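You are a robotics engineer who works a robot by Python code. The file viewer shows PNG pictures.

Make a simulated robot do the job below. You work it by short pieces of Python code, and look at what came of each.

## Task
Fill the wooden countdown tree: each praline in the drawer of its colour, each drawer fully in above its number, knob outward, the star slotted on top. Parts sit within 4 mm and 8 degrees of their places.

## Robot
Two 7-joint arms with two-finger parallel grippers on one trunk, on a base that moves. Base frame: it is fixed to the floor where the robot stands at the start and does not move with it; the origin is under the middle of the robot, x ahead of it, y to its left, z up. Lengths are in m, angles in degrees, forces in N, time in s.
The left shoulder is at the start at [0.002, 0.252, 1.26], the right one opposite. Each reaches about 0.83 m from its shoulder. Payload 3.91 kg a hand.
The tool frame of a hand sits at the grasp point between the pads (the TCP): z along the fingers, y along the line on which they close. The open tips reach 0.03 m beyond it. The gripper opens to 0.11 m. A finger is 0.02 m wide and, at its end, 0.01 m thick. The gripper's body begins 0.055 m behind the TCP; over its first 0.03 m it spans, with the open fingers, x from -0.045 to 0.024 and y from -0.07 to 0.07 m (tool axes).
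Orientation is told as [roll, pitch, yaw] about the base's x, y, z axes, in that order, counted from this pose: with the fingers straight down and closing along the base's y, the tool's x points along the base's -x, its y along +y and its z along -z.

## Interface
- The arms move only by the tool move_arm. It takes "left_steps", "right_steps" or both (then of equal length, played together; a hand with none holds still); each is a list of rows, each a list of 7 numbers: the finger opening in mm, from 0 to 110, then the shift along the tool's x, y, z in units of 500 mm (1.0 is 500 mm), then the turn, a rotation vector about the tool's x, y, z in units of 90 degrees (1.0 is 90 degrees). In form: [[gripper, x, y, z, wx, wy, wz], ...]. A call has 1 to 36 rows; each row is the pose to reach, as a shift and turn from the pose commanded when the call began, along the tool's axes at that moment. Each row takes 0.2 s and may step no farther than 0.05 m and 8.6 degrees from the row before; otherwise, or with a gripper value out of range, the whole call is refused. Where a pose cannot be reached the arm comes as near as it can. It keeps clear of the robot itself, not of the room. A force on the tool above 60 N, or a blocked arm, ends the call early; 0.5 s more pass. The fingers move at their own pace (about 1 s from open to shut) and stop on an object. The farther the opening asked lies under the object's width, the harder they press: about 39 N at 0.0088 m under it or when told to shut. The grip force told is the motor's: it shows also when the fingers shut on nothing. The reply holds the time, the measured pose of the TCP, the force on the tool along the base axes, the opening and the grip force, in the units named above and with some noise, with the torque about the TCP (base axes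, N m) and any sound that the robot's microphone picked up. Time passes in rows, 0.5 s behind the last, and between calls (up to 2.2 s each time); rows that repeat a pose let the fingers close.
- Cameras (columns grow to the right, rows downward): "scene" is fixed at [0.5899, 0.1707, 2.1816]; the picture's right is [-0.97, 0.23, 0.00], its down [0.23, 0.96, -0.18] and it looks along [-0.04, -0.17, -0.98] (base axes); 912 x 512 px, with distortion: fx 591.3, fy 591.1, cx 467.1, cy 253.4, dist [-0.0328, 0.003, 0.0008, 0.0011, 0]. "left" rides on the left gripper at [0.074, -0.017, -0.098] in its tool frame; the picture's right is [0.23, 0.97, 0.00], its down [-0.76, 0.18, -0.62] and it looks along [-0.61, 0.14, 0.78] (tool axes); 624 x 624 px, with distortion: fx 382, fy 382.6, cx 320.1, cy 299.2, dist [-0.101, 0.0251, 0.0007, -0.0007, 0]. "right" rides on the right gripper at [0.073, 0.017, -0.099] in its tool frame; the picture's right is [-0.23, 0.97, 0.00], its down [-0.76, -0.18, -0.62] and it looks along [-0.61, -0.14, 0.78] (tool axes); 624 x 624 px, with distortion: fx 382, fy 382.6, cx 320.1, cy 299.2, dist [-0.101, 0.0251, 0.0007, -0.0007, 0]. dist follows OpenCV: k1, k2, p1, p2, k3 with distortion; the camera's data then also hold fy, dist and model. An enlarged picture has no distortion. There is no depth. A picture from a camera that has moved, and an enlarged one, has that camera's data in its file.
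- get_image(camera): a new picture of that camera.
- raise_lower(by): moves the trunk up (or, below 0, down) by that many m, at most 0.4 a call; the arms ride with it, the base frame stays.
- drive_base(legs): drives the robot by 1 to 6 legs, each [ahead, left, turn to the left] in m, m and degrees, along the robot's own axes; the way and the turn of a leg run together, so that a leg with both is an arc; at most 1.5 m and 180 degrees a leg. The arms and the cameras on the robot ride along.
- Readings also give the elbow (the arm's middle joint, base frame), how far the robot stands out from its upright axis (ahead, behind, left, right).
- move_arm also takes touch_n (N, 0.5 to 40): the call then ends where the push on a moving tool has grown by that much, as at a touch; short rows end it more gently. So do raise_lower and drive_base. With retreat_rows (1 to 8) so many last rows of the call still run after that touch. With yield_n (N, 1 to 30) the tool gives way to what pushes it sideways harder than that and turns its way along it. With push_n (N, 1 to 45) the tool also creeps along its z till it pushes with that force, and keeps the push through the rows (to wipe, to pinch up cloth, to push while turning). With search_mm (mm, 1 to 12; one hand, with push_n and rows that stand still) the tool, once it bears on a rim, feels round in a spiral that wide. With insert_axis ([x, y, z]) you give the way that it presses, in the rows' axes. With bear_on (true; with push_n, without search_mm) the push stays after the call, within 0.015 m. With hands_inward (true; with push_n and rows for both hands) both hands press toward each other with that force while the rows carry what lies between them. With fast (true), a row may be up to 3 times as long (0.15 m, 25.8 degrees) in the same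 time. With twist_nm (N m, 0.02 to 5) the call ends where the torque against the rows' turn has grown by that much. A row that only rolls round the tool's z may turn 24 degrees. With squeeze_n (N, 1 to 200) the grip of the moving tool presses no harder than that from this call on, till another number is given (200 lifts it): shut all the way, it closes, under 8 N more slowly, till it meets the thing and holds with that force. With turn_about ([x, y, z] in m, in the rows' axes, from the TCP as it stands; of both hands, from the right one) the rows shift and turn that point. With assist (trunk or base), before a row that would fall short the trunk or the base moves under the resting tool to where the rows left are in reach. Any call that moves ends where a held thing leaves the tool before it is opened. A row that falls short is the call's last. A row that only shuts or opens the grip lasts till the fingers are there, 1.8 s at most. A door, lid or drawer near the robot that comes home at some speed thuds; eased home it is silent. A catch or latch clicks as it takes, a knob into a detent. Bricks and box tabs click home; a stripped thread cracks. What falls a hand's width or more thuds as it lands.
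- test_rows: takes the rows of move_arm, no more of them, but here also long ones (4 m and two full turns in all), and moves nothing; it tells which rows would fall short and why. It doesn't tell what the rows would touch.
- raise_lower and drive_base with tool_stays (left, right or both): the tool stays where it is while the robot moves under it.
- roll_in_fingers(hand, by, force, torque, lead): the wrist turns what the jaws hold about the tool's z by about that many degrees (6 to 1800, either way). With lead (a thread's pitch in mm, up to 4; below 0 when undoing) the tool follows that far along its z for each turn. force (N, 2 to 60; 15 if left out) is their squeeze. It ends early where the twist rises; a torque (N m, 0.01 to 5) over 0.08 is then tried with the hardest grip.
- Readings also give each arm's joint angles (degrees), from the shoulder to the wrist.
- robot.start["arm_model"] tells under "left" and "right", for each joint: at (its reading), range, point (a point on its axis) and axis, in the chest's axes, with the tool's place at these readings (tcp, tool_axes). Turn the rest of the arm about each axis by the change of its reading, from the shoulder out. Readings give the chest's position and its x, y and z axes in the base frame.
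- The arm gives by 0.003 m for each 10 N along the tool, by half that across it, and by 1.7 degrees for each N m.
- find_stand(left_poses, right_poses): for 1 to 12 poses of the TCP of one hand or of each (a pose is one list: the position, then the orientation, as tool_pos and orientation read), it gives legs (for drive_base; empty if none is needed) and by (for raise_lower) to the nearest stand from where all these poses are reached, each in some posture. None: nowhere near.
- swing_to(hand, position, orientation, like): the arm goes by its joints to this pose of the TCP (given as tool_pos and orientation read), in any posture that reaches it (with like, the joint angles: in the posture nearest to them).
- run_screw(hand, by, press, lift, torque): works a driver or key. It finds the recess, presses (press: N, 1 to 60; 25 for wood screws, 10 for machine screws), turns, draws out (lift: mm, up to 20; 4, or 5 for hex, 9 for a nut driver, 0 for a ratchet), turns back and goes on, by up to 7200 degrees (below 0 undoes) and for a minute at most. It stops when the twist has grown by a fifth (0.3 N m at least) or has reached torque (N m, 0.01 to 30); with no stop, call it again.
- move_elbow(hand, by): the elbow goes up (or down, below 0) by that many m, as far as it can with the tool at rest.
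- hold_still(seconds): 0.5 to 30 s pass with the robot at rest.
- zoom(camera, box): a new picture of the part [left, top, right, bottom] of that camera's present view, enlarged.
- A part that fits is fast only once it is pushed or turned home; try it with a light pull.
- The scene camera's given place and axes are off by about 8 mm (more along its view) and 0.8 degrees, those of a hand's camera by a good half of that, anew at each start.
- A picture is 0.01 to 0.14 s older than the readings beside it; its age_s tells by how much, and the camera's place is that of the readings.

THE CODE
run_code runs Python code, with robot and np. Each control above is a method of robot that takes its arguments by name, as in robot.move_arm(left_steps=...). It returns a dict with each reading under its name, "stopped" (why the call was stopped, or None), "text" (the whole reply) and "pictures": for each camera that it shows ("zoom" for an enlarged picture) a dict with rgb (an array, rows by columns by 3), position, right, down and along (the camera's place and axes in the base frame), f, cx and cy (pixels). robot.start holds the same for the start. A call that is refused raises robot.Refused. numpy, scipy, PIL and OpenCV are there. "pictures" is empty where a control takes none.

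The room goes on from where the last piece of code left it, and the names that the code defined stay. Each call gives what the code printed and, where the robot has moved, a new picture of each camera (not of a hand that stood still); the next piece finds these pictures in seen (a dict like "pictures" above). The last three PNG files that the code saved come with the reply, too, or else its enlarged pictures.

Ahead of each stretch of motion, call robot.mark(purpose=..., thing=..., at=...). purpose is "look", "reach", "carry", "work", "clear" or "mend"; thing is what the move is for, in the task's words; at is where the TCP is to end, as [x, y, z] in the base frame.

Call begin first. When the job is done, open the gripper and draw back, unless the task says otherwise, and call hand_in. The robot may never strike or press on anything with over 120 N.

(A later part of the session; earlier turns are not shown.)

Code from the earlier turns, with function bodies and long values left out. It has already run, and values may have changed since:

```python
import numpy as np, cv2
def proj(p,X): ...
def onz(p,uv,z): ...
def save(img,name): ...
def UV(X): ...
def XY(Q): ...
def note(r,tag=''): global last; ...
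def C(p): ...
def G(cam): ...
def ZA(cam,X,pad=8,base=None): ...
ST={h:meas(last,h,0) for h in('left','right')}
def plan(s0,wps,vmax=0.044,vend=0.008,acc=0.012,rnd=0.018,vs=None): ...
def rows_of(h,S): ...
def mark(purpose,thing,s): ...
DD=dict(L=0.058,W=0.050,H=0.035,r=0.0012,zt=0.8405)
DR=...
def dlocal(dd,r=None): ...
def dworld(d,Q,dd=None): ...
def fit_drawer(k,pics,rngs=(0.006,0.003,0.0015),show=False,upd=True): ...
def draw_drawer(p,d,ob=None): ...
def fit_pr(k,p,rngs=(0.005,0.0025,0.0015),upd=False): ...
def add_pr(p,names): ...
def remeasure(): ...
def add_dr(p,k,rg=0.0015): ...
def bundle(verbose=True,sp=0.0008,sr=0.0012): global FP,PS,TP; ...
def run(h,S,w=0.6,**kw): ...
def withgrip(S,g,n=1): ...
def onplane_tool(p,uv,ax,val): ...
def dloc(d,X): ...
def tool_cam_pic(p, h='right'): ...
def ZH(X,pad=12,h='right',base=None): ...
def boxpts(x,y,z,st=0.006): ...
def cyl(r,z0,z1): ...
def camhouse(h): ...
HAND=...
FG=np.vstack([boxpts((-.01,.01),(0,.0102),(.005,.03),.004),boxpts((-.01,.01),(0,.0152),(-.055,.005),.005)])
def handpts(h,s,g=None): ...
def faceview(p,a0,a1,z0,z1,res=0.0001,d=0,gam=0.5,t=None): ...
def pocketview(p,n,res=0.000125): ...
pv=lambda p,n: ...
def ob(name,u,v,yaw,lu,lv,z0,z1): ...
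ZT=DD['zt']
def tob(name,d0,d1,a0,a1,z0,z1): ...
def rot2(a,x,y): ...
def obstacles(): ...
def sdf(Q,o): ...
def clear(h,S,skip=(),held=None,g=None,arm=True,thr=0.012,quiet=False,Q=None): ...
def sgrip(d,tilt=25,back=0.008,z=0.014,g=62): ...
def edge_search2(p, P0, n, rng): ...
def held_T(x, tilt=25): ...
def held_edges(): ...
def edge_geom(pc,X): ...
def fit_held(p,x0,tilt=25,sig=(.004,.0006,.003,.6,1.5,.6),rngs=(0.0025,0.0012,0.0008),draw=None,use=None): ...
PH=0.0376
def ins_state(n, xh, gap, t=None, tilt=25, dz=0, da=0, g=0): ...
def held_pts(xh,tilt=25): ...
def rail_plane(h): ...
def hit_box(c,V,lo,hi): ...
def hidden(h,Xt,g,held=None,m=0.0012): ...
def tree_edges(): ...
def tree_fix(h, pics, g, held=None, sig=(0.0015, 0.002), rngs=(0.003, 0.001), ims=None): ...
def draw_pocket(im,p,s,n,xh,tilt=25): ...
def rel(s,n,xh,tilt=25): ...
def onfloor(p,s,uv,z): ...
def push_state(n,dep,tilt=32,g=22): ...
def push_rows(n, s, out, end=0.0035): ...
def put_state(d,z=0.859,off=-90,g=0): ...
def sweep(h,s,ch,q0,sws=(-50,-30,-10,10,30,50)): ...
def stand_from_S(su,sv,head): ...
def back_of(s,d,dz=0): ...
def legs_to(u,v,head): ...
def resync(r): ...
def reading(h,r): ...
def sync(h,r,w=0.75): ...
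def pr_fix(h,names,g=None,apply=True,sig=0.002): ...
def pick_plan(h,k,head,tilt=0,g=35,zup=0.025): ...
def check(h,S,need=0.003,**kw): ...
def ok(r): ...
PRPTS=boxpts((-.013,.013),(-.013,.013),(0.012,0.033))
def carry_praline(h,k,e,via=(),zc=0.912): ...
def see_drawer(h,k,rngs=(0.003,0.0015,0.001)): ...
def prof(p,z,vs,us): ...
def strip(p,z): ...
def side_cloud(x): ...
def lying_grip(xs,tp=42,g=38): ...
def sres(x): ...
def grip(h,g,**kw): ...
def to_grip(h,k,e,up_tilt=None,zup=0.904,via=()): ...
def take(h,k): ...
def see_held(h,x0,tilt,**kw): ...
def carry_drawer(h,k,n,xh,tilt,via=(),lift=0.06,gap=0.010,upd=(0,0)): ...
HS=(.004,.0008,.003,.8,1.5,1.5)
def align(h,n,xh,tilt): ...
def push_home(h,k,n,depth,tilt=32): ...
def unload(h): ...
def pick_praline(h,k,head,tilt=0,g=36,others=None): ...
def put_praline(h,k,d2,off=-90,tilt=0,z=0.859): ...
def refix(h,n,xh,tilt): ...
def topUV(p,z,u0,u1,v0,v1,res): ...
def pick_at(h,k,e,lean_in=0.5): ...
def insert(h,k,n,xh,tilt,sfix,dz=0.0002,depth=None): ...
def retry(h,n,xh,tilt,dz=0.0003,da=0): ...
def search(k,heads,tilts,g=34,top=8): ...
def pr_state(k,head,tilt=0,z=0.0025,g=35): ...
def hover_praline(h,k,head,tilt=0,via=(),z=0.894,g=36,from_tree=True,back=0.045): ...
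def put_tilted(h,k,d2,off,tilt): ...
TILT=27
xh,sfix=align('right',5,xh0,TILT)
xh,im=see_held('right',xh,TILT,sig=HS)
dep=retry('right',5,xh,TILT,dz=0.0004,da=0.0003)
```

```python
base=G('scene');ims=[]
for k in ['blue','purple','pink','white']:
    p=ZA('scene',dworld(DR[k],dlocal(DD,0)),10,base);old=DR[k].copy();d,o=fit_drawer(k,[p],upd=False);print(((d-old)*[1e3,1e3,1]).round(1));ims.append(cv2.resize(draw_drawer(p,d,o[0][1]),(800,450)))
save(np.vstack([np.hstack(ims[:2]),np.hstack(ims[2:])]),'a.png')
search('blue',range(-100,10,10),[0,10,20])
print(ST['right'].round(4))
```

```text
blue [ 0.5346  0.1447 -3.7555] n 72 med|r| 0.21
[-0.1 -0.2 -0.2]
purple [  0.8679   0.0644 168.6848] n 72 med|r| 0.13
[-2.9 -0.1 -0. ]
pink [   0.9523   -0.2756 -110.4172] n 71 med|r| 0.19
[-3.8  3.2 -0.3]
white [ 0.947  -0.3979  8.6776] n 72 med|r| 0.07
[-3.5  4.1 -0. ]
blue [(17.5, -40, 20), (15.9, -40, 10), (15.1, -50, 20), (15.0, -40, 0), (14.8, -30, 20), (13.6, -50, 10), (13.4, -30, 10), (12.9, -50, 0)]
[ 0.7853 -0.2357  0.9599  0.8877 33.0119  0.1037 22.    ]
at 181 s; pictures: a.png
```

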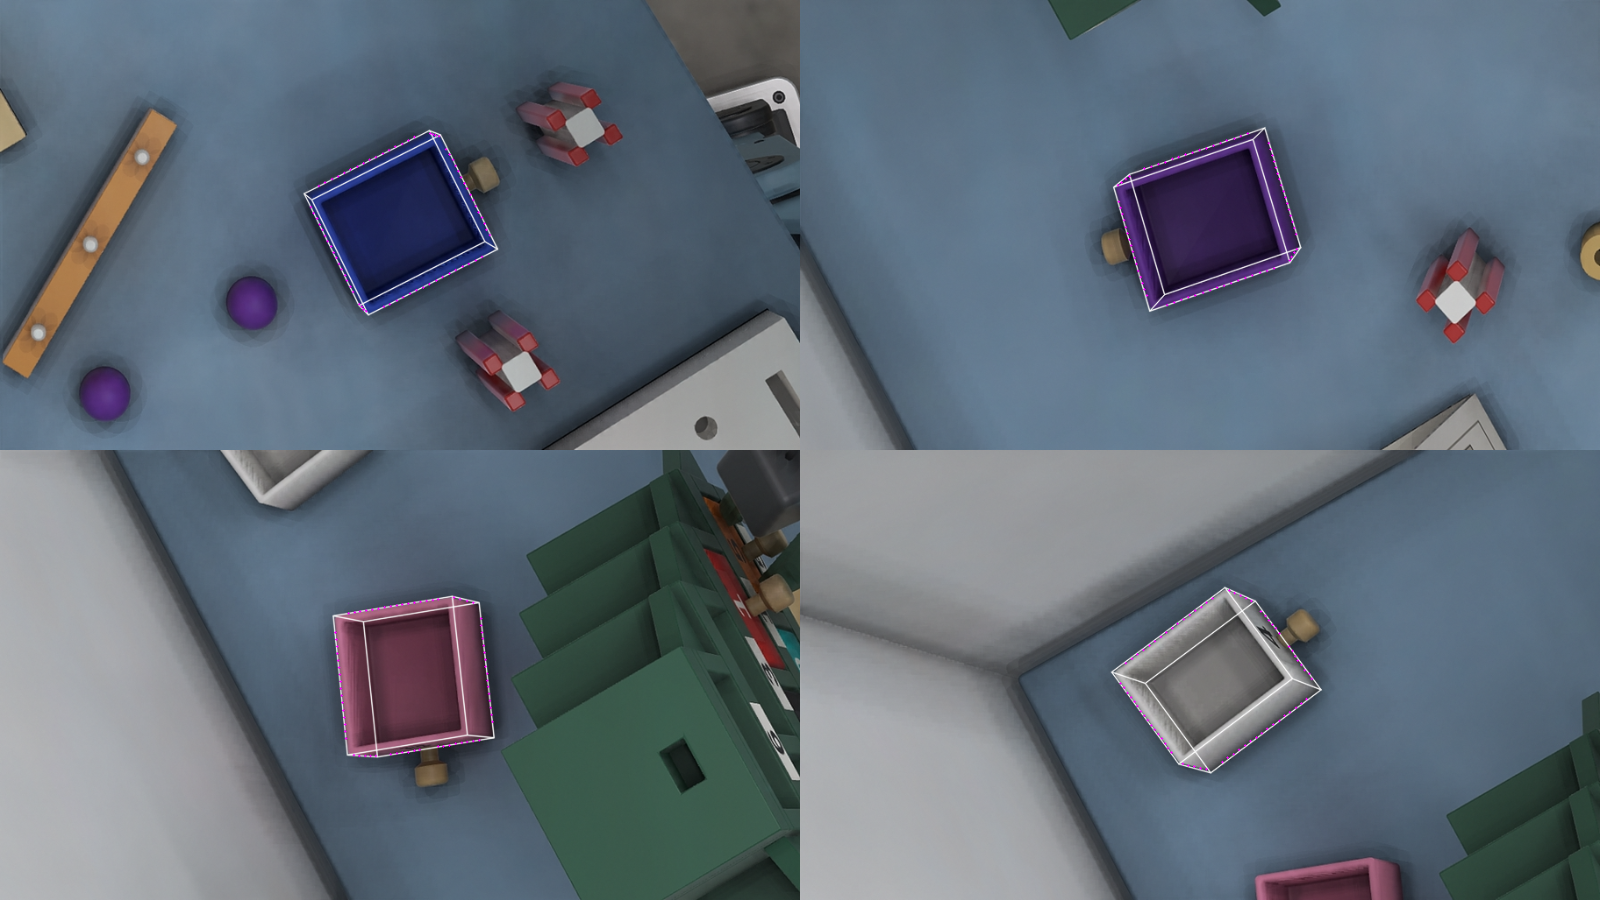

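```python
DR['purple']=np.array([0.8679,0.0644,168.68]);DR['pink']=np.array([0.9523,-0.2756,-110.42]);DR['white']=np.array([0.947,-0.3979,8.68]);DR['blue']=np.array([0.5346,0.1448,-3.7])
d=DR['blue']
for off in(-90,):
    e=put_state(d,0.859,off,30);print(e);clear('right',e,arm=False,thr=0.03,skip=('table',))
for tl in(20,22,24,26):
  for z in(0.014,0.018,0.022):
    for bk in(0.0085,):
      e=sgrip(d,tl,bk,z,g=60);print(tl,z,bk,end=' ');clear('right',e,arm=False,thr=0.012,skip=('table',))
```

```text
[  0.5346   0.1448   0.859  -93.7      0.       0.      30.    ]
clear: [('fing-Dblue', -14.0, 0), ('fing-Kblue', 2.8, 0), ('body-cane1', 17.4, 0), ('fing-gum1', 27.9, 0), ('body-cane2', 29.4, 0)]
20 0.014 0.0085 clear: [('fing-cane2', 4.5, 0), ('fing-Dblue', 5.0, 0), ('body-cane1', 5.4, 0)]
20 0.018 0.0085 clear: [('fing-cane2', 4.5, 0), ('fing-Dblue', 5.0, 0), ('body-cane1', 9.4, 0)]
20 0.022 0.0085 clear: [('fing-cane2', 4.5, 0), ('fing-Dblue', 5.0, 0)]
22 0.014 0.0085 clear: [('body-cane1', 3.6, 0), ('fing-cane2', 4.5, 0), ('fing-Dblue', 5.0, 0)]
22 0.018 0.0085 clear: [('fing-cane2', 4.5, 0), ('fing-Dblue', 5.0, 0), ('body-cane1', 7.6, 0)]
22 0.022 0.0085 clear: [('fing-cane2', 4.5, 0), ('fing-Dblue', 5.0, 0), ('body-cane1', 11.6, 0)]
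24 0.014 0.0085 clear: [('body-cane1', 1.6, 0), ('fing-cane2', 4.5, 0), ('fing-Dblue', 5.0, 0)]
24 0.018 0.0085 clear: [('fing-cane2', 4.5, 0), ('fing-Dblue', 5.0, 0), ('body-cane1', 5.6, 0)]
24 0.022 0.0085 clear: [('fing-cane2', 4.5, 0), ('fing-Dblue', 5.0, 0), ('body-cane1', 9.6, 0)]
26 0.014 0.0085 clear: [('body-cane1', -0.4, 0), ('fing-cane2', 4.5, 0), ('fing-Dblue', 5.0, 0), ('fing-cane1', 11.9, 0)]
26 0.018 0.0085 clear: [('body-cane1', 3.6, 0), ('fing-cane2', 4.5, 0), ('fing-Dblue', 5.0, 0), ('fing-cane1', 12.0, 0)]
26 0.022 0.0085 clear: [('fing-cane2', 4.5, 0), ('fing-Dblue', 5.0, 0), ('body-cane1', 7.6, 0)]
at 181 s; pictures: none, as the robot has not moved
```

```python
unload('right')
e=hover_praline('right','blue',-45,0,g=34,via=[np.array([0.712,-0.17,0.935,-25,14,0,34])])
pr_fix('right',['blue','purple','white','pink'])
```

```text
rows 11 pred q [  86.   31.  -98.   80.  -97.   75. -102.] elbow [ 0.441 -0.251  1.199] min v,z -0.327 1.199 err 0.0
clear: [('fing-TKorange', 9.6, 0)]
t 183.8 at [  0.7072  -0.1151   0.8964 -45.0502   0.1     -0.1     34.1   ] d [ 1.8  1.3  2.4 -0.1  0.1 -0.1] F [0.5, -0.4, 0.5] grip 0.1 q [  86   31  -97   80  -98   76 -102] elbow [ 0.446 -0.25   1.197] sw 4 
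praline fix [ 1.4  0.1 -0.5] ['blue', 'white'] vs reading [ 0.7 -0.8 -2.7]
at 184 s; pictures: scene, right, 471_zoom.png, 472_zoom.png
```

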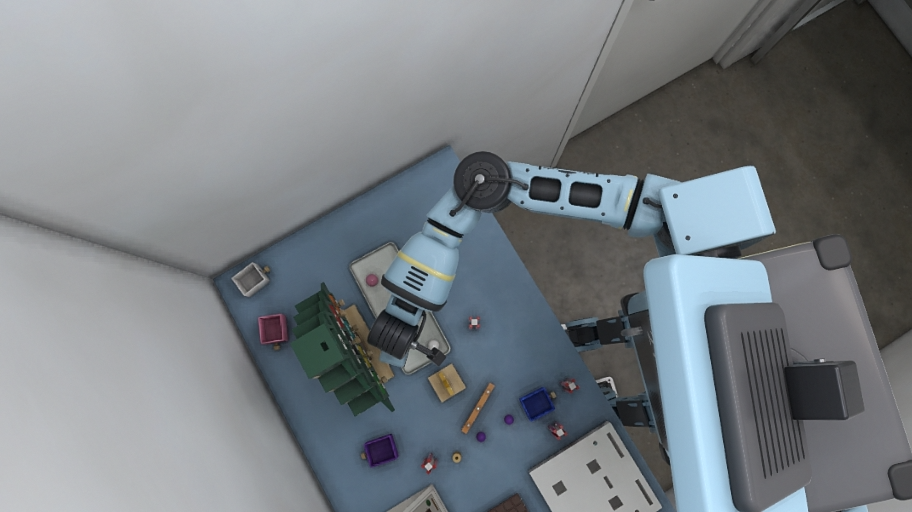

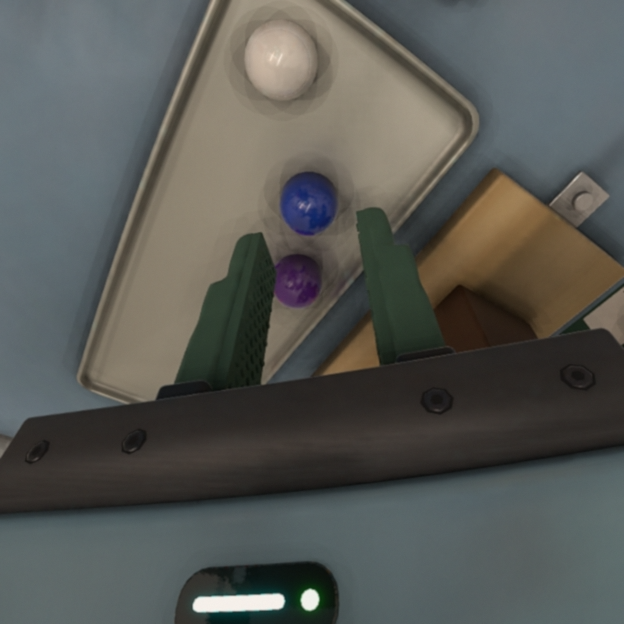

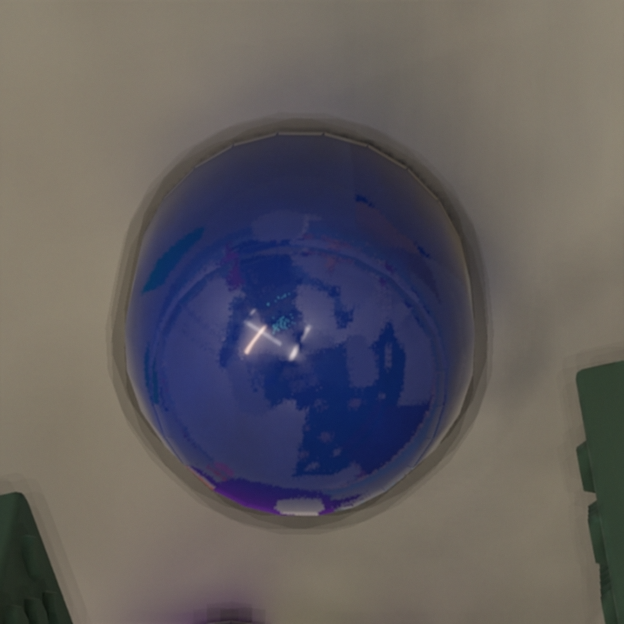

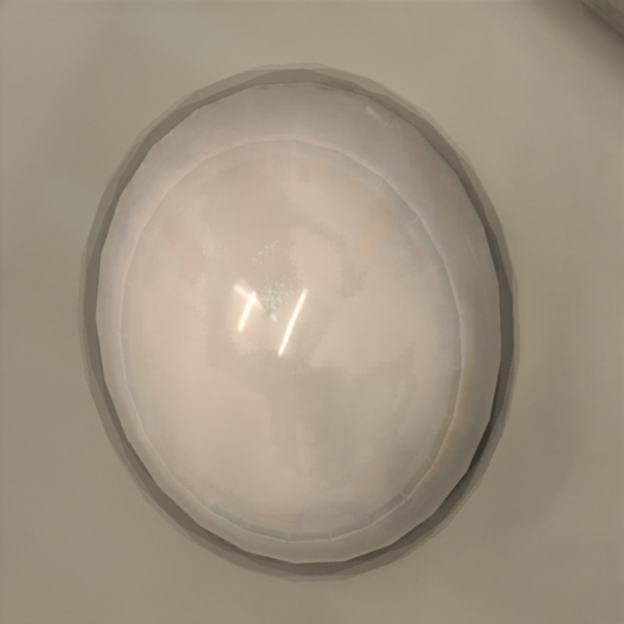

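```python
pick_at('right','blue',e)
e=put_state(DR['blue'],0.859,-90)
s=ST['right'].copy();up=s.copy();up[2]=0.912;a=e.copy();a[2]=0.912;b=e.copy();b[2]=0.894
for via in ([],[np.array([0.63,-0.04,0.935,-62,0,0,0])],[np.array([0.625,-0.03,0.925,-65,0,0,0])]):
    S=plan(ST['right'],[up,*via,a,b],rnd=0.016,vend=0.007,acc=0.01);S[:,6]=0
    clear('right',S,g=26.4,held=PRPTS,skip=('table',),thr=0.03)
```

```text
rows 4 pred q [  82.   30.  -98.   76.  -99.   72. -103.] elbow [ 0.443 -0.243  1.176] min v,z -0.249 1.176 err 0.0
clear: [('fing-Pblue', 3.9, 1), ('fing-table', 7.3, 3)]
t 184.9 at [  0.7037  -0.1162   0.855  -45.0497  -0.1     -0.2     34.1   ] d [-1.7  0.2 -0.4 -0.  -0.1 -0.2] F [-0.7, -0.1, 0.1] grip 0.0 q [  82   30  -98   76  -99   72 -104] elbow [ 0.444 -0.241  1.173] sw 5 
t 185.8 at [  0.7052  -0.117    0.8558 -44.9497  -0.1     -0.2     26.1   ] d [ 0.  -0.6  0.8  0.  -0.1 -0.2] F [0.5, -0.3, 0.7] grip 9.4 q [  82   30  -98   76  -99   72 -104] elbow [ 0.443 -0.244  1.177] sw 5 {'left_mean force': [-0.1, 0.09, 0.09], 'right_mean force': [-0.07, -0.12, -0.37]}
rows 12 pred q [  78.   13.  -99.  114. -112.   86.    0.] elbow [ 0.488 -0.158  1.148] min v,z -0.256 1.148 err 0.0
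clear: [('fing-star', 4.8, 4), ('held-Dblue', 6.7, 11), ('fing-Dblue', 9.7, 11), ('fing-startip', 13.7, 4), ('held-star', 15.2, 4), ('held-Ppurple', 15.5, 0), ('body-TKyellow', 17.6, 0), ('fing-Ppurple', 18.2, 0), ('body-TKblack', 19.5, 0), ('fing-rimB', 20.9, 0), ('held-rimB', 23.8, 0), ('wrist-TKblack', 25.3, 0)]
rows 12 pred q [  79.   13.  -99.  114. -112.   86.    0.] elbow [ 0.489 -0.158  1.149] min v,z -0.267 1.149 err 0.0
clear: [('held-Dblue', 6.7, 11), ('fing-Dblue', 9.7, 11), ('held-Ppurple', 15.5, 0), ('body-TKyellow', 17.6, 0), ('fing-Ppurple', 18.2, 0), ('body-TKblack', 19.5, 0), ('fing-rimB', 21.1, 0), ('held-rimB', 24.0, 0), ('wrist-TKblack', 25.4, 0), ('body-TKgreen', 26.1, 0), ('fing-Kblue', 28.3, 11), ('body-wing11', 28.7, 0)]
rows 12 pred q [  79.   13.  -99.  114. -112.   86.    0.] elbow [ 0.489 -0.158  1.148] min v,z -0.264 1.148 err 0.0
clear: [('held-Dblue', 6.7, 11), ('fing-Dblue', 9.7, 11), ('held-Ppurple', 15.5, 0), ('body-TKyellow', 17.6, 0), ('fing-Ppurple', 18.2, 0), ('body-TKblack', 19.5, 0), ('fing-rimB', 21.0, 0), ('fing-star', 23.4, 4), ('held-rimB', 23.9, 0), ('wrist-TKblack', 25.4, 0), ('body-TKgreen', 26.1, 0), ('fing-Kblue', 28.3, 11)]
at 186 s; pictures: scene, right
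```

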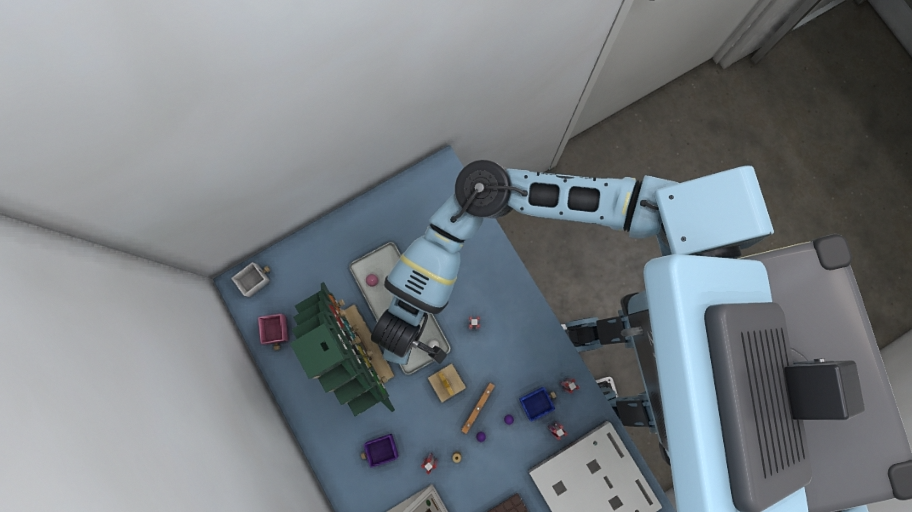

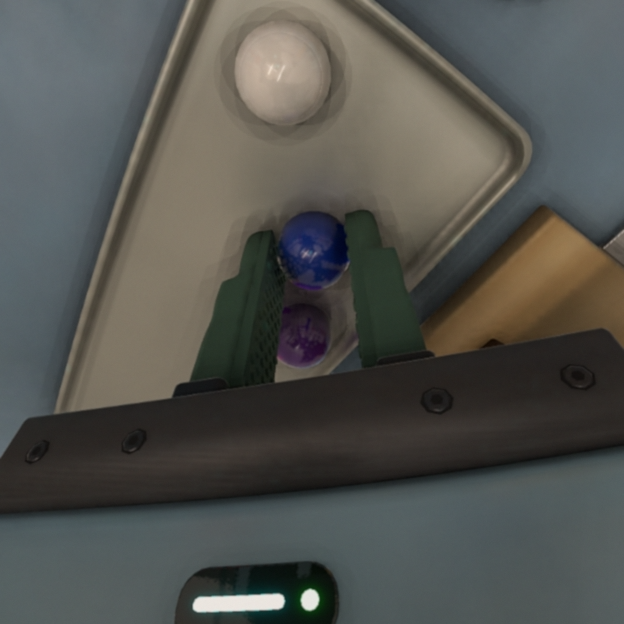

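```python
carry_praline('right','blue',e,via=[np.array([0.625,-0.03,0.932,-65,0,0,0])],zc=0.912)
d2=see_drawer('right','blue')
```

```text
rows 12 pred q [  79.   13.  -99.  114. -112.   86.    0.] elbow [ 0.489 -0.158  1.149] min v,z -0.264 1.149 err 0.0
clear: [('held-Dblue', 6.7, 11), ('fing-Dblue', 9.7, 11)]
t 188.7 at [  0.5349   0.1429   0.8975 -93.6503  -0.2      0.1     26.1   ] d [ 0.3 -1.9  3.5  0.  -0.2  0.1] F [0.1, -0.4, -0.3] grip 9.9 q [  80   13 -100  114 -111   85    1] elbow [ 0.491 -0.163  1.153] sw -6 
blue [ 0.5336  0.1455 -3.1709] n 73 med|r| 0.17
  shift [-1.   0.7  0.5]
at 189 s; pictures: scene, right, a.png
```

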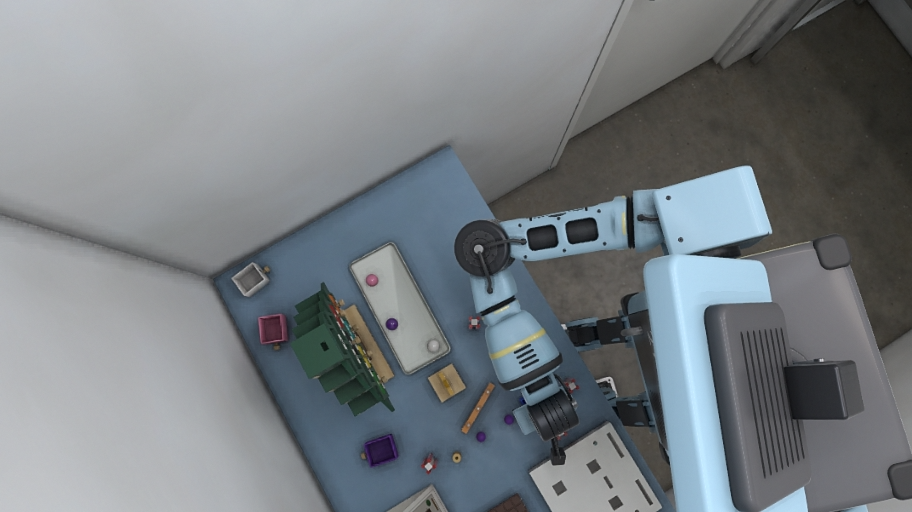

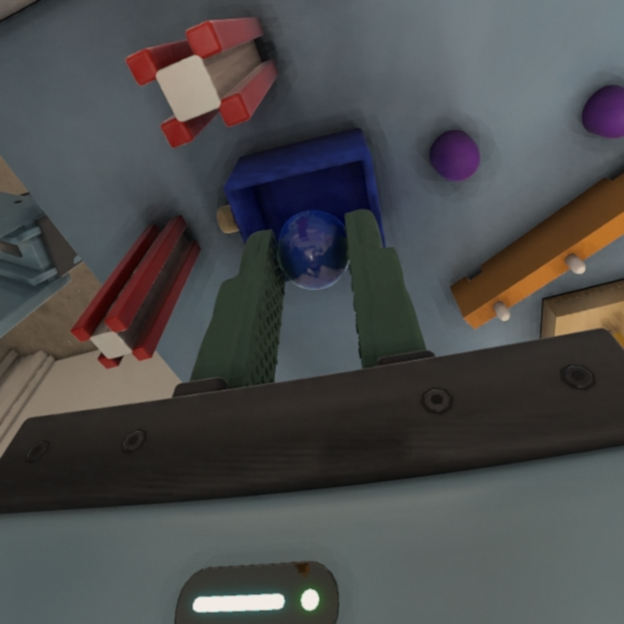

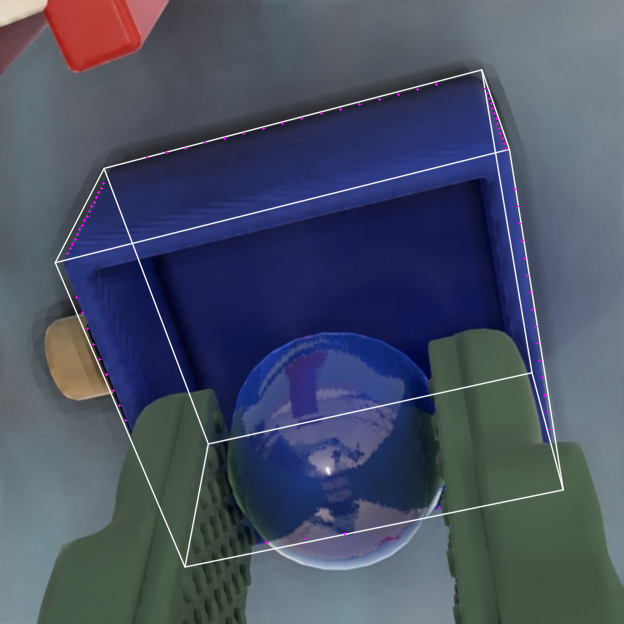

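```python
pr=C(tool_cam_pic(G('right')))
for nm,pts in (('cane2 top',[(189,88),(143,62),(203,37),(236,108),(175,133)]),('cane1 top',[(108,342),(80,330),(118,320),(143,352),(108,362)])):
    print(nm,[UV(onz(pr,q,0.928)).round(4)[:2] for q in pts])
print('cane2 foot',[UV(onz(pr,q,ZT)).round(4)[:2] for q in [(262,18),(276,72),(272,45)]])
print('cane1 foot',[UV(onz(pr,q,ZT)).round(4)[:2] for q in [(152,226),(180,216),(200,245)]])
ps=C(G('scene'))
print(proj(ps,XY([0.4577,0.1428,0.928])),proj(ps,XY([0.527,0.2088,0.928])))
print({k:(v.min(0).round(3),v.max(0).round(3)) for k,v in HAND['right'].items()},FG.min(0),FG.max(0))
```

```text
cane2 top [array([0.526 , 0.2096]), array([0.5187, 0.2178]), array([0.5336, 0.2178]), array([0.5345, 0.2022]), array([0.518 , 0.2017])]
cane1 top [array([0.4576, 0.1459]), array([0.4513, 0.1539]), array([0.4679, 0.1538]), array([0.4673, 0.1377]), array([0.4508, 0.1368])]
cane2 foot [array([0.5372, 0.2191]), array([0.5357, 0.1996]), array([0.5376, 0.2093])]
cane1 foot [array([0.4492, 0.1532]), array([0.4661, 0.1536]), array([0.468 , 0.1352])]
[[572.3405 386.0234]] [[560.0415 432.6166]]
{'body': (array([-0.046, -0.057, -0.125]), array([ 0.025,  0.057, -0.055])), 'wrist': (array([-0.047, -0.047, -0.235]), array([ 0.047,  0.047, -0.125])), 'cam': (array([ 0.03 , -0.002, -0.132]), array([ 0.107,  0.04 , -0.087]))} [-0.01   0.    -0.055] [0.01   0.0152 0.03  ]
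at 189 s; pictures: none, as the robot has not moved
```

```python
ob('cane2',0.5262,0.2098,0,0.023,0.023,0.848,0.928);ob('cane1',0.459,0.145,0,0.023,0.023,0.848,0.928)
put_praline('right','blue',d2)
TILT=23;e=sgrip(DR['blue'],TILT,0.0085,0.021,g=58)
s=ST['right'].copy();up=s.copy();up[2]=0.904;pre=e.copy();pre[2]=0.902;pre[:2]+=rot2(e[3],-0.008,0)
S=plan(s,[up,pre,e],rnd=0.010,vend=0.005,vs=[0.017,0.044,0.018]);S[:,6]=e[6];i0=int(np.argmax(S[:,2]>0.897))+3;S[:i0,6]=s[6]
print(len(S),i0);clear('right',S[i0-3:],thr=0.02)
```

```text
t 189.9 at [  0.5342   0.1452   0.86   -93.15    -0.      -0.2     26.1   ] d [ 0.6 -0.4  1.   0.  -0.  -0.2] F [-1.2, 0.1, 0.3] grip 9.6 q [  77   12 -103  111 -115   82   -1] elbow [ 0.483 -0.151  1.136] sw -7 
t 190.5 at [  0.5341   0.1452   0.8599 -93.15    -0.      -0.2     30.3   ] d [ 0.4 -0.4  0.9  0.  -0.  -0.2] F [0.2, -0.7, -0.3] grip 0.0 q [  77   12 -103  111 -115   82   -1] elbow [ 0.483 -0.151  1.136] sw -7 {'left_mean force': [-0.21, 0.19, 0.08], 'right_mean force': [0.13, -0.07, 0.2]}
18 5
rows 16 pred q [  91.    2. -125.  127. -138.   79.  -55.] elbow [ 0.523 -0.109  1.207] min v,z -0.157 1.159 err 0.0
clear: [('fing-cane2', 4.0, 9), ('fing-Dblue', 4.0, 14), ('fing-cane1', 7.2, 6), ('body-cane1', 9.6, 15), ('fing-table', 17.1, 15)]
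at 191 s; pictures: scene, right
```

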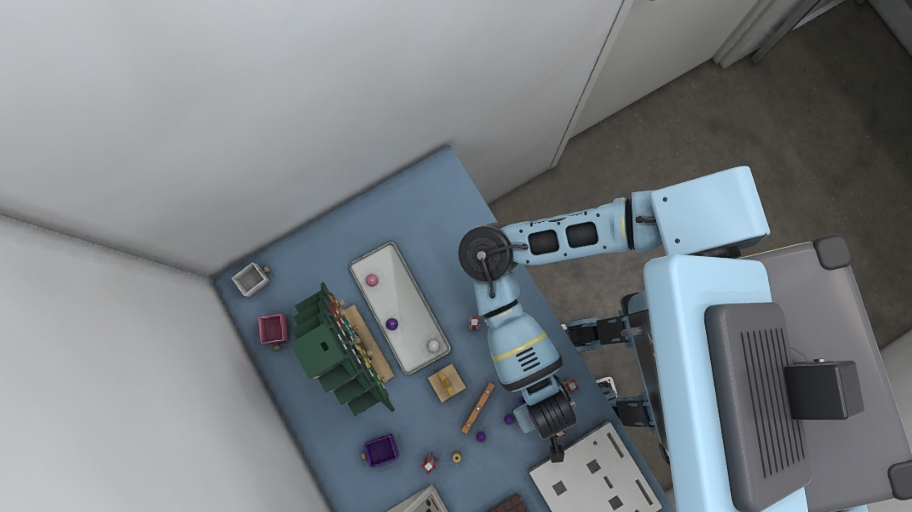

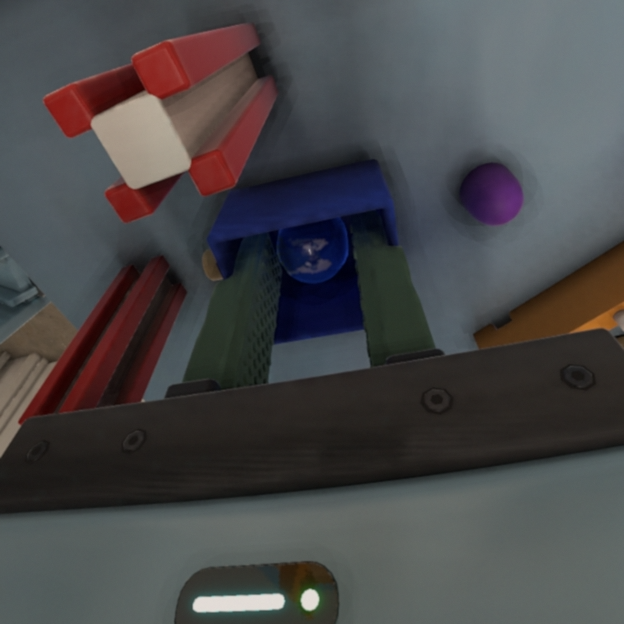

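```python
via=[np.array([0.530,0.135,0.906,-48,12,0,58])]
S=plan(s,[up,*via,pre,e],rnd=0.010,vend=0.005,vs=[0.017,0.044,0.044,0.016]);S[:,6]=e[6];i0=int(np.argmax(S[:,2]>0.897))+3;S[:i0,6]=s[6]
print(len(S),i0);m=clear('right',S[i0-3:],thr=0.02)
print(S[:,[0,1,2,3,4,6]].round(3))
print(robot.test_rows(right_steps=rows_of('right',S))['text'])
```

```text
18 5
rows 16 pred q [  91.    2. -125.  127. -139.   79.  -55.] elbow [ 0.522 -0.11   1.205] min v,z -0.157 1.159 err 0.0
clear: [('fing-Dblue', 4.0, 14), ('fing-cane2', 7.5, 15), ('body-cane1', 9.6, 15), ('fing-cane1', 14.6, 15), ('fing-table', 17.1, 15)]
[[  0.534   0.146   0.875 -93.174   0.022  30.   ]
 [  0.534   0.146   0.892 -93.173   0.023  30.   ]
 [  0.534   0.145   0.904 -91.555   0.451  30.   ]
 [  0.533   0.144   0.904 -86.772   1.72   30.   ]
 [  0.533   0.143   0.905 -79.929   3.534  30.   ]
 [  0.532   0.141   0.905 -72.263   5.567  58.   ]
 [  0.531   0.139   0.905 -64.596   7.599  58.   ]
 [  0.531   0.137   0.906 -56.93    9.632  58.   ]
 [  0.53    0.135   0.906 -49.262  11.665  58.   ]
 [  0.526   0.137   0.905 -41.565  13.579  58.   ]
 [  0.522   0.139   0.905 -33.861  15.469  58.   ]
 [  0.518   0.141   0.904 -26.157  17.36   58.   ]
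 [  0.514   0.143   0.903 -18.454  19.25   58.   ]
 [  0.51    0.145   0.903 -11.204  21.029  58.   ]
 [  0.507   0.146   0.902  -5.917  22.326  58.   ]
 [  0.507   0.147   0.895  -3.205  22.992  58.   ]
 [  0.511   0.147   0.88   -3.171  23.     58.   ]
 [  0.513   0.147   0.869  -3.171  23.     58.   ]]
every row is in reach
at 191 s; pictures: scene
```

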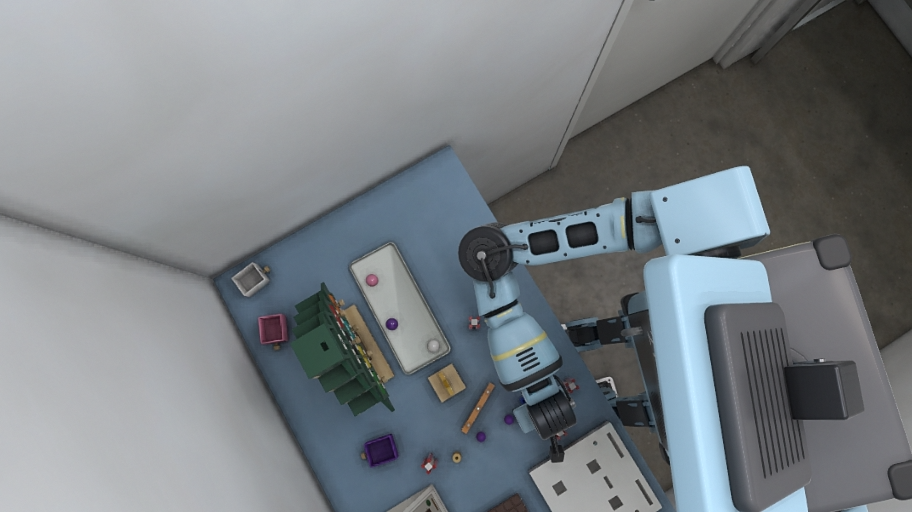

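```python
S=plan(s,[up,*via,pre],rnd=0.010,vend=0.008,vs=[0.017,0.044,0.044]);S[:,6]=e[6];i0=int(np.argmax(S[:,2]>0.897))+3;S[:i0,6]=s[6]
assert clear('right',S[i0-3:])>0.006
mark('reach','blue drawer',e);r=run('right',S);ok(r)
d3=see_drawer('right','blue')
```

```text
rows 15 pred q [  94.    3. -121.  131. -134.   82.  -55.] elbow [ 0.524 -0.112  1.225] min v,z -0.157 1.159 err 0.0
clear: [('fing-cane2', 8.6, 10)]
t 194.2 at [ 0.5048  0.147   0.9031 -3.2672 23.0003 -0.2762 58.1   ] d [-0.4 -0.1  1.1 -0.1  0.  -0.3] F [-0.7, 0.1, 0.3] grip 0.1 q [  94    2 -121  131 -134   82  -55] elbow [ 0.526 -0.112  1.224] sw 13 
blue [ 0.5328  0.1446 -3.53  ] n 74 med|r| 0.1
  shift [-0.8 -0.9 -0.4]
at 194 s; pictures: scene, right, a.png
```

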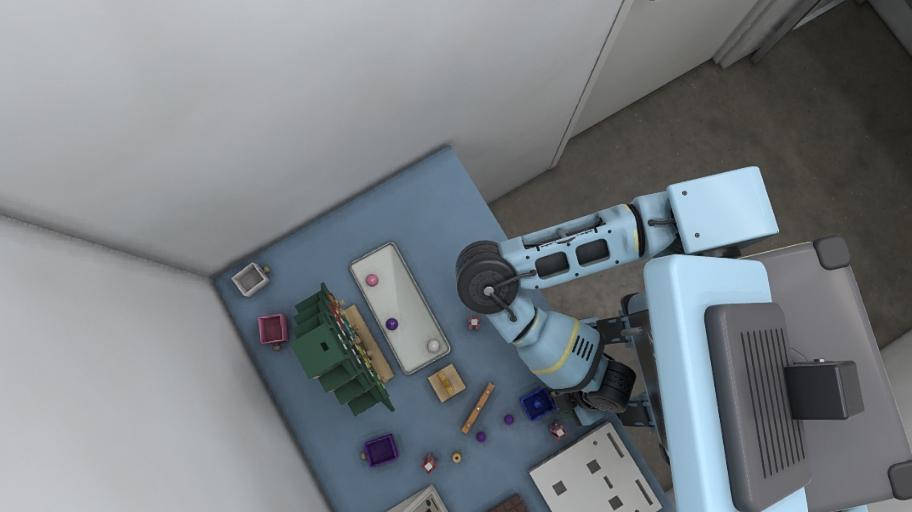

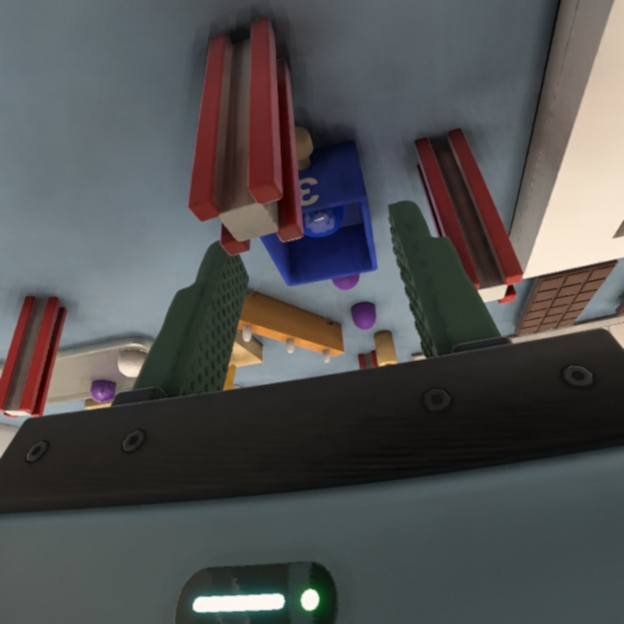

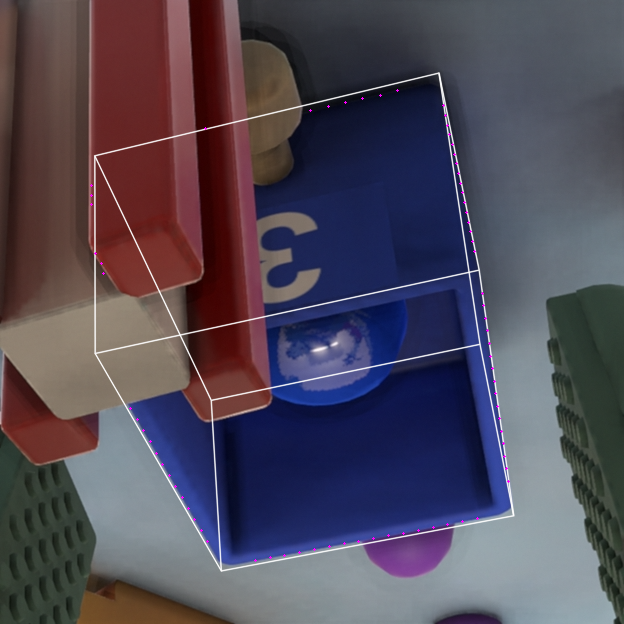

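```python
DR['blue']=d3.copy();DR['blue'][0]+=0.0005
e=sgrip(DR['blue'],TILT,0.0085,0.021,g=58)
S=plan(ST['right'],[e],vmax=0.013,vend=0.005);S[:,6]=58;check('right',S,0.003);r=run('right',S,w=0.2);ok(r)
take('right','blue')
xh0=np.array([0.008,0,0.021,0,0,0]);n=3;h='right'
s=ST[h].copy();e=ins_state(n,xh0,0.008,tilt=TILT);mid=ins_state(n,xh0,0.05,tilt=TILT);mid[2]+=0.003;up=s.copy();up[2]+=0.07;up[:2]+=(0.008,-0.002)
S=plan(s,[up,mid,e],rnd=0.025,vend=0.006,acc=0.008);S[:,6]=0
clear(h,S,held=held_pts(xh0,TILT),g=49.3,skip=('table',),thr=0.025);print(robot.test_rows(right_steps=rows_of('right',S))['text'])
clear(h,ins_state(n,xh0,-0.037,tilt=TILT),g=56,arm=False);clear(h,push_state(n,0,32),arm=False)
```

```text
rows 3 pred q [  91.    3. -125.  127. -139.   79.  -55.] elbow [ 0.522 -0.111  1.204] min v,z -0.111 1.204 err 0.0
clear: [('fing-Dblue', 3.6, 1), ('fing-cane2', 8.0, 1), ('body-cane1', 9.6, 2)]
t 195.3 at [ 0.5134  0.1452  0.8701 -3.3712 23.2001  0.1838 58.1   ] d [ 0.5 -0.7  1.   0.2  0.2  0.2] F [0.3, 0.7, 0.9] grip 0.0 q [  91    3 -125  127 -139   79  -55] elbow [ 0.519 -0.112  1.206] sw 13 
t 196.1 at [ 0.5133  0.1452  0.8701 -3.3712 23.2001  0.1838 49.2   ] d [ 0.3 -0.6  1.   0.1  0.2  0.2] F [-0.3, -0.4, 0.1] grip 18.9 q [  91    3 -125  127 -139   79  -55] elbow [ 0.519 -0.112  1.206] sw 13 {'left_mean force': [-0.04, 0.39, 0.06], 'right_mean force': [-0.21, 0.21, 0.2]}
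rows 15 pred q [ 121.   44. -119.   96.  -87.   57. -147.] elbow [ 0.372 -0.299  1.349] min v,z -0.316 1.216 err 0.0
clear: [('held-wing22', 7.3, 14), ('held-row2', 7.3, 14), ('held-wing21', 7.3, 14), ('held-wing23', 7.3, 14), ('held-row3', 7.3, 14), ('held-row1', 7.3, 14), ('held-wing20', 7.8, 14), ('held-wing30', 8.2, 14), ('fing-cane2', 13.1, 0), ('fing-cane1', 16.7, 0), ('held-cane1', 17.0, 0), ('held-wing13', 18.1, 14)]
every row is in reach
clear: [('fing-wing22', 3.0, 0), ('fing-row2', 3.0, 0), ('fing-wing23', 3.2, 0), ('body-row3', 4.9, 0), ('fing-row3', 7.5, 0), ('fing-wing30', 8.8, 0)]
clear: [('fing-wing22', -0.3, 0), ('fing-row2', -0.3, 0), ('fing-wing23', 4.2, 0), ('fing-wing21', 5.1, 0), ('fing-row3', 10.0, 0), ('fing-wing30', 11.5, 0)]
at 196 s; pictures: scene, right
```

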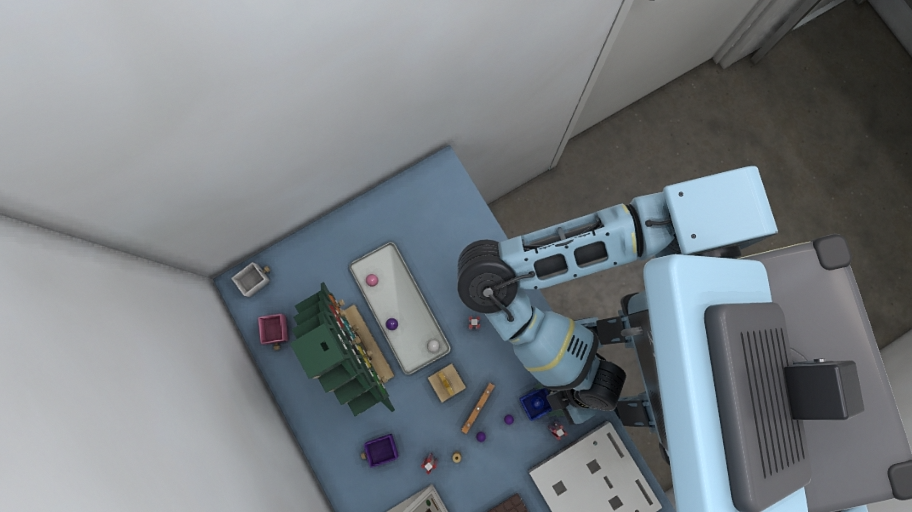

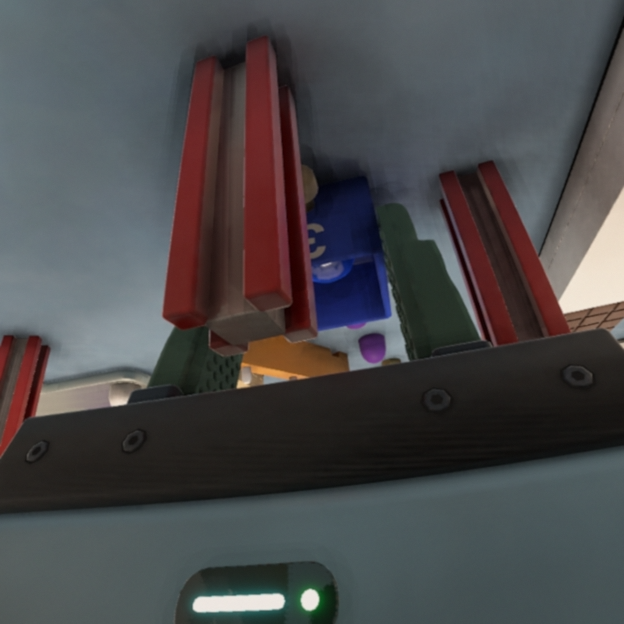

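```python
carry_drawer('right','blue',3,xh0,TILT,lift=0.07,upd=(0.008,-0.002),gap=0.009)
xh,sfix=align('right',3,xh0,TILT)
```

```text
rows 15 pred q [ 121.   45. -119.   96.  -87.   57. -147.] elbow [ 0.371 -0.3    1.349] min v,z -0.316 1.216 err 0.0
clear: [('held-wing21', 8.3, 14), ('held-wing22', 8.3, 14), ('held-wing23', 8.3, 14), ('held-row2', 8.3, 14), ('held-row3', 8.3, 14), ('held-row1', 8.3, 14), ('held-wing20', 8.8, 14), ('held-wing30', 9.1, 14)]
t 199.5 at [ 0.7362 -0.1783  1.0847  0.85   23.      0.     49.3   ] d [ 1.8 -0.6  0.6 -0.1  0.   0. ] F [0.7, -0.8, -0.1] grip 23.3 q [ 120   45 -117   96  -88   58 -147] elbow [ 0.373 -0.302  1.344] sw 19 
held [ 9.5   0.18 20.56 -0.38  0.67  0.18] edges [(22, -0.02, 0.06), (14, 0.11, 0.07), (14, 0.08, 0.06), (14, -0.03, 0.08), (8, -0.09, 0.01), (8, -0.14, 0.07)]
tree fix mm [-0.5  -1.18 -0.46] deg [ 0.01  0.02 -0.02] sd [0.09 0.07 0.04] labels [2, 4, 5, 6, 7, 8, 9, 10] n 346 med|r| 0.025 worst edge 0.13
rear end rel. pocket (depth,left,up; roll,pitch,yaw) [-10.36  -1.02  -1.1   -0.38   0.68   0.12] vs reading [-1.  -1.2 -1.8]
at 200 s; pictures: scene, right, a.png
```

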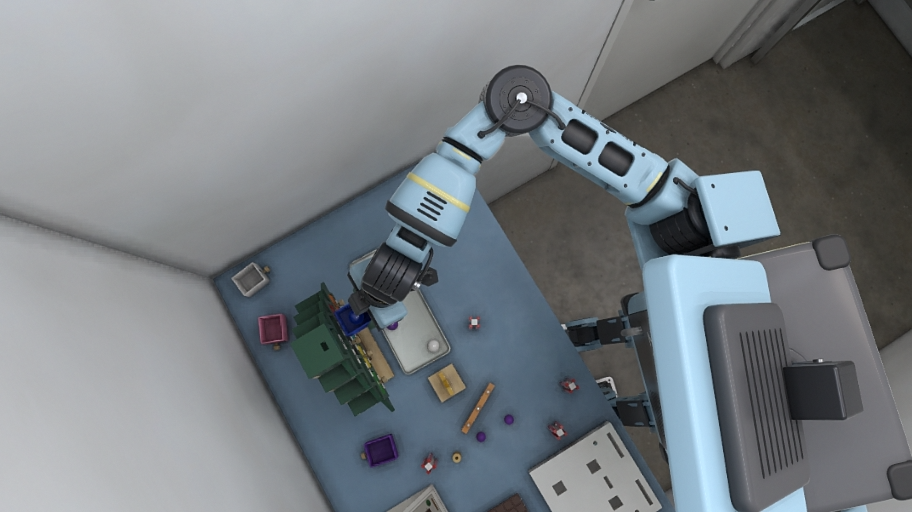

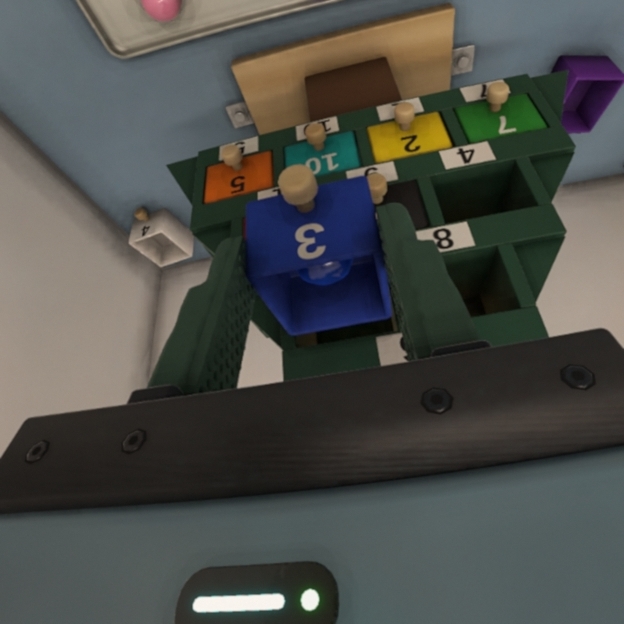

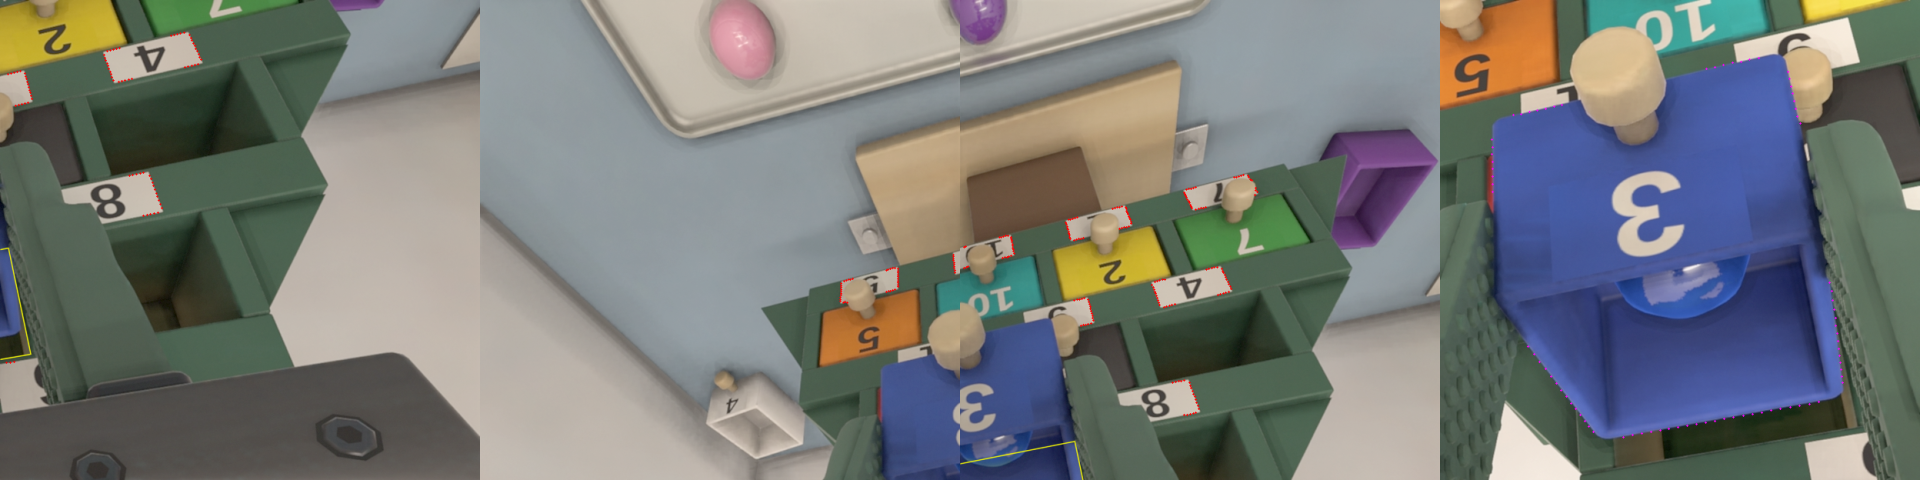

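```python
def approach(h,n,xh,tilt,sfix,gap=0.003,dz=0.0002):
    ST[h]=sfix.copy();S=plan(ST[h],[ins_state(n,xh,gap,tilt=tilt,dz=dz)],vmax=0.005,vend=0.004);S[:,6]=0
    r=run(h,S,w=0);ok(r);refix(h,n,xh,tilt)
def slide(h,n,xh,tilt,dz=0.0002,da=0,depth=None):
    depth=depth or min(0.038,DD['L']-xh[0]-0.0089-0.0042)
    S=plan(ST[h],[ins_state(n,xh,0.001,tilt=tilt,dz=dz,da=da),ins_state(n,xh,-depth,tilt=tilt,dz=dz-0.0004,da=da)],rnd=0.001,vmax=0.005,vend=0.004);S[:,6]=0
    m=clear(h,S[-1:],g=56,arm=False,thr=0.007);assert m>0.0015;t=robot.test_rows(**{h+'_steps':rows_of(h,S)})['text'];assert 'every row' in t,t
    r=run(h,S,w=0,touch_n=7);dep=refix(h,n,xh,tilt);assert dep>0.032;return dep
approach('right',3,xh,TILT,sfix)
```

```text
t 200.2 at [ 0.7433 -0.176   1.0861  0.7121 23.9005  0.3657 49.3   ] d [ 1.4  1.7  2.2 -0.   0.2 -0. ] F [0.1, -0.3, 0.0] grip 22.6 q [ 120   44 -117   95  -88   57 -147] elbow [ 0.374 -0.303  1.345] sw 19 
tree fix mm [-0.04  0.7   1.26] deg [ 0.06 -0.13  0.11] sd [0.07 0.04 0.03] labels [1, 2, 4, 5, 6, 7, 8, 9, 10] n 485 med|r| 0.02 worst edge 0.11
rel [-2.96  0.85  1.6   0.05 -0.14  0.11]
at 200 s; pictures: scene, right, 514_zoom.png, 515_zoom.png, 516_zoom.png
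```

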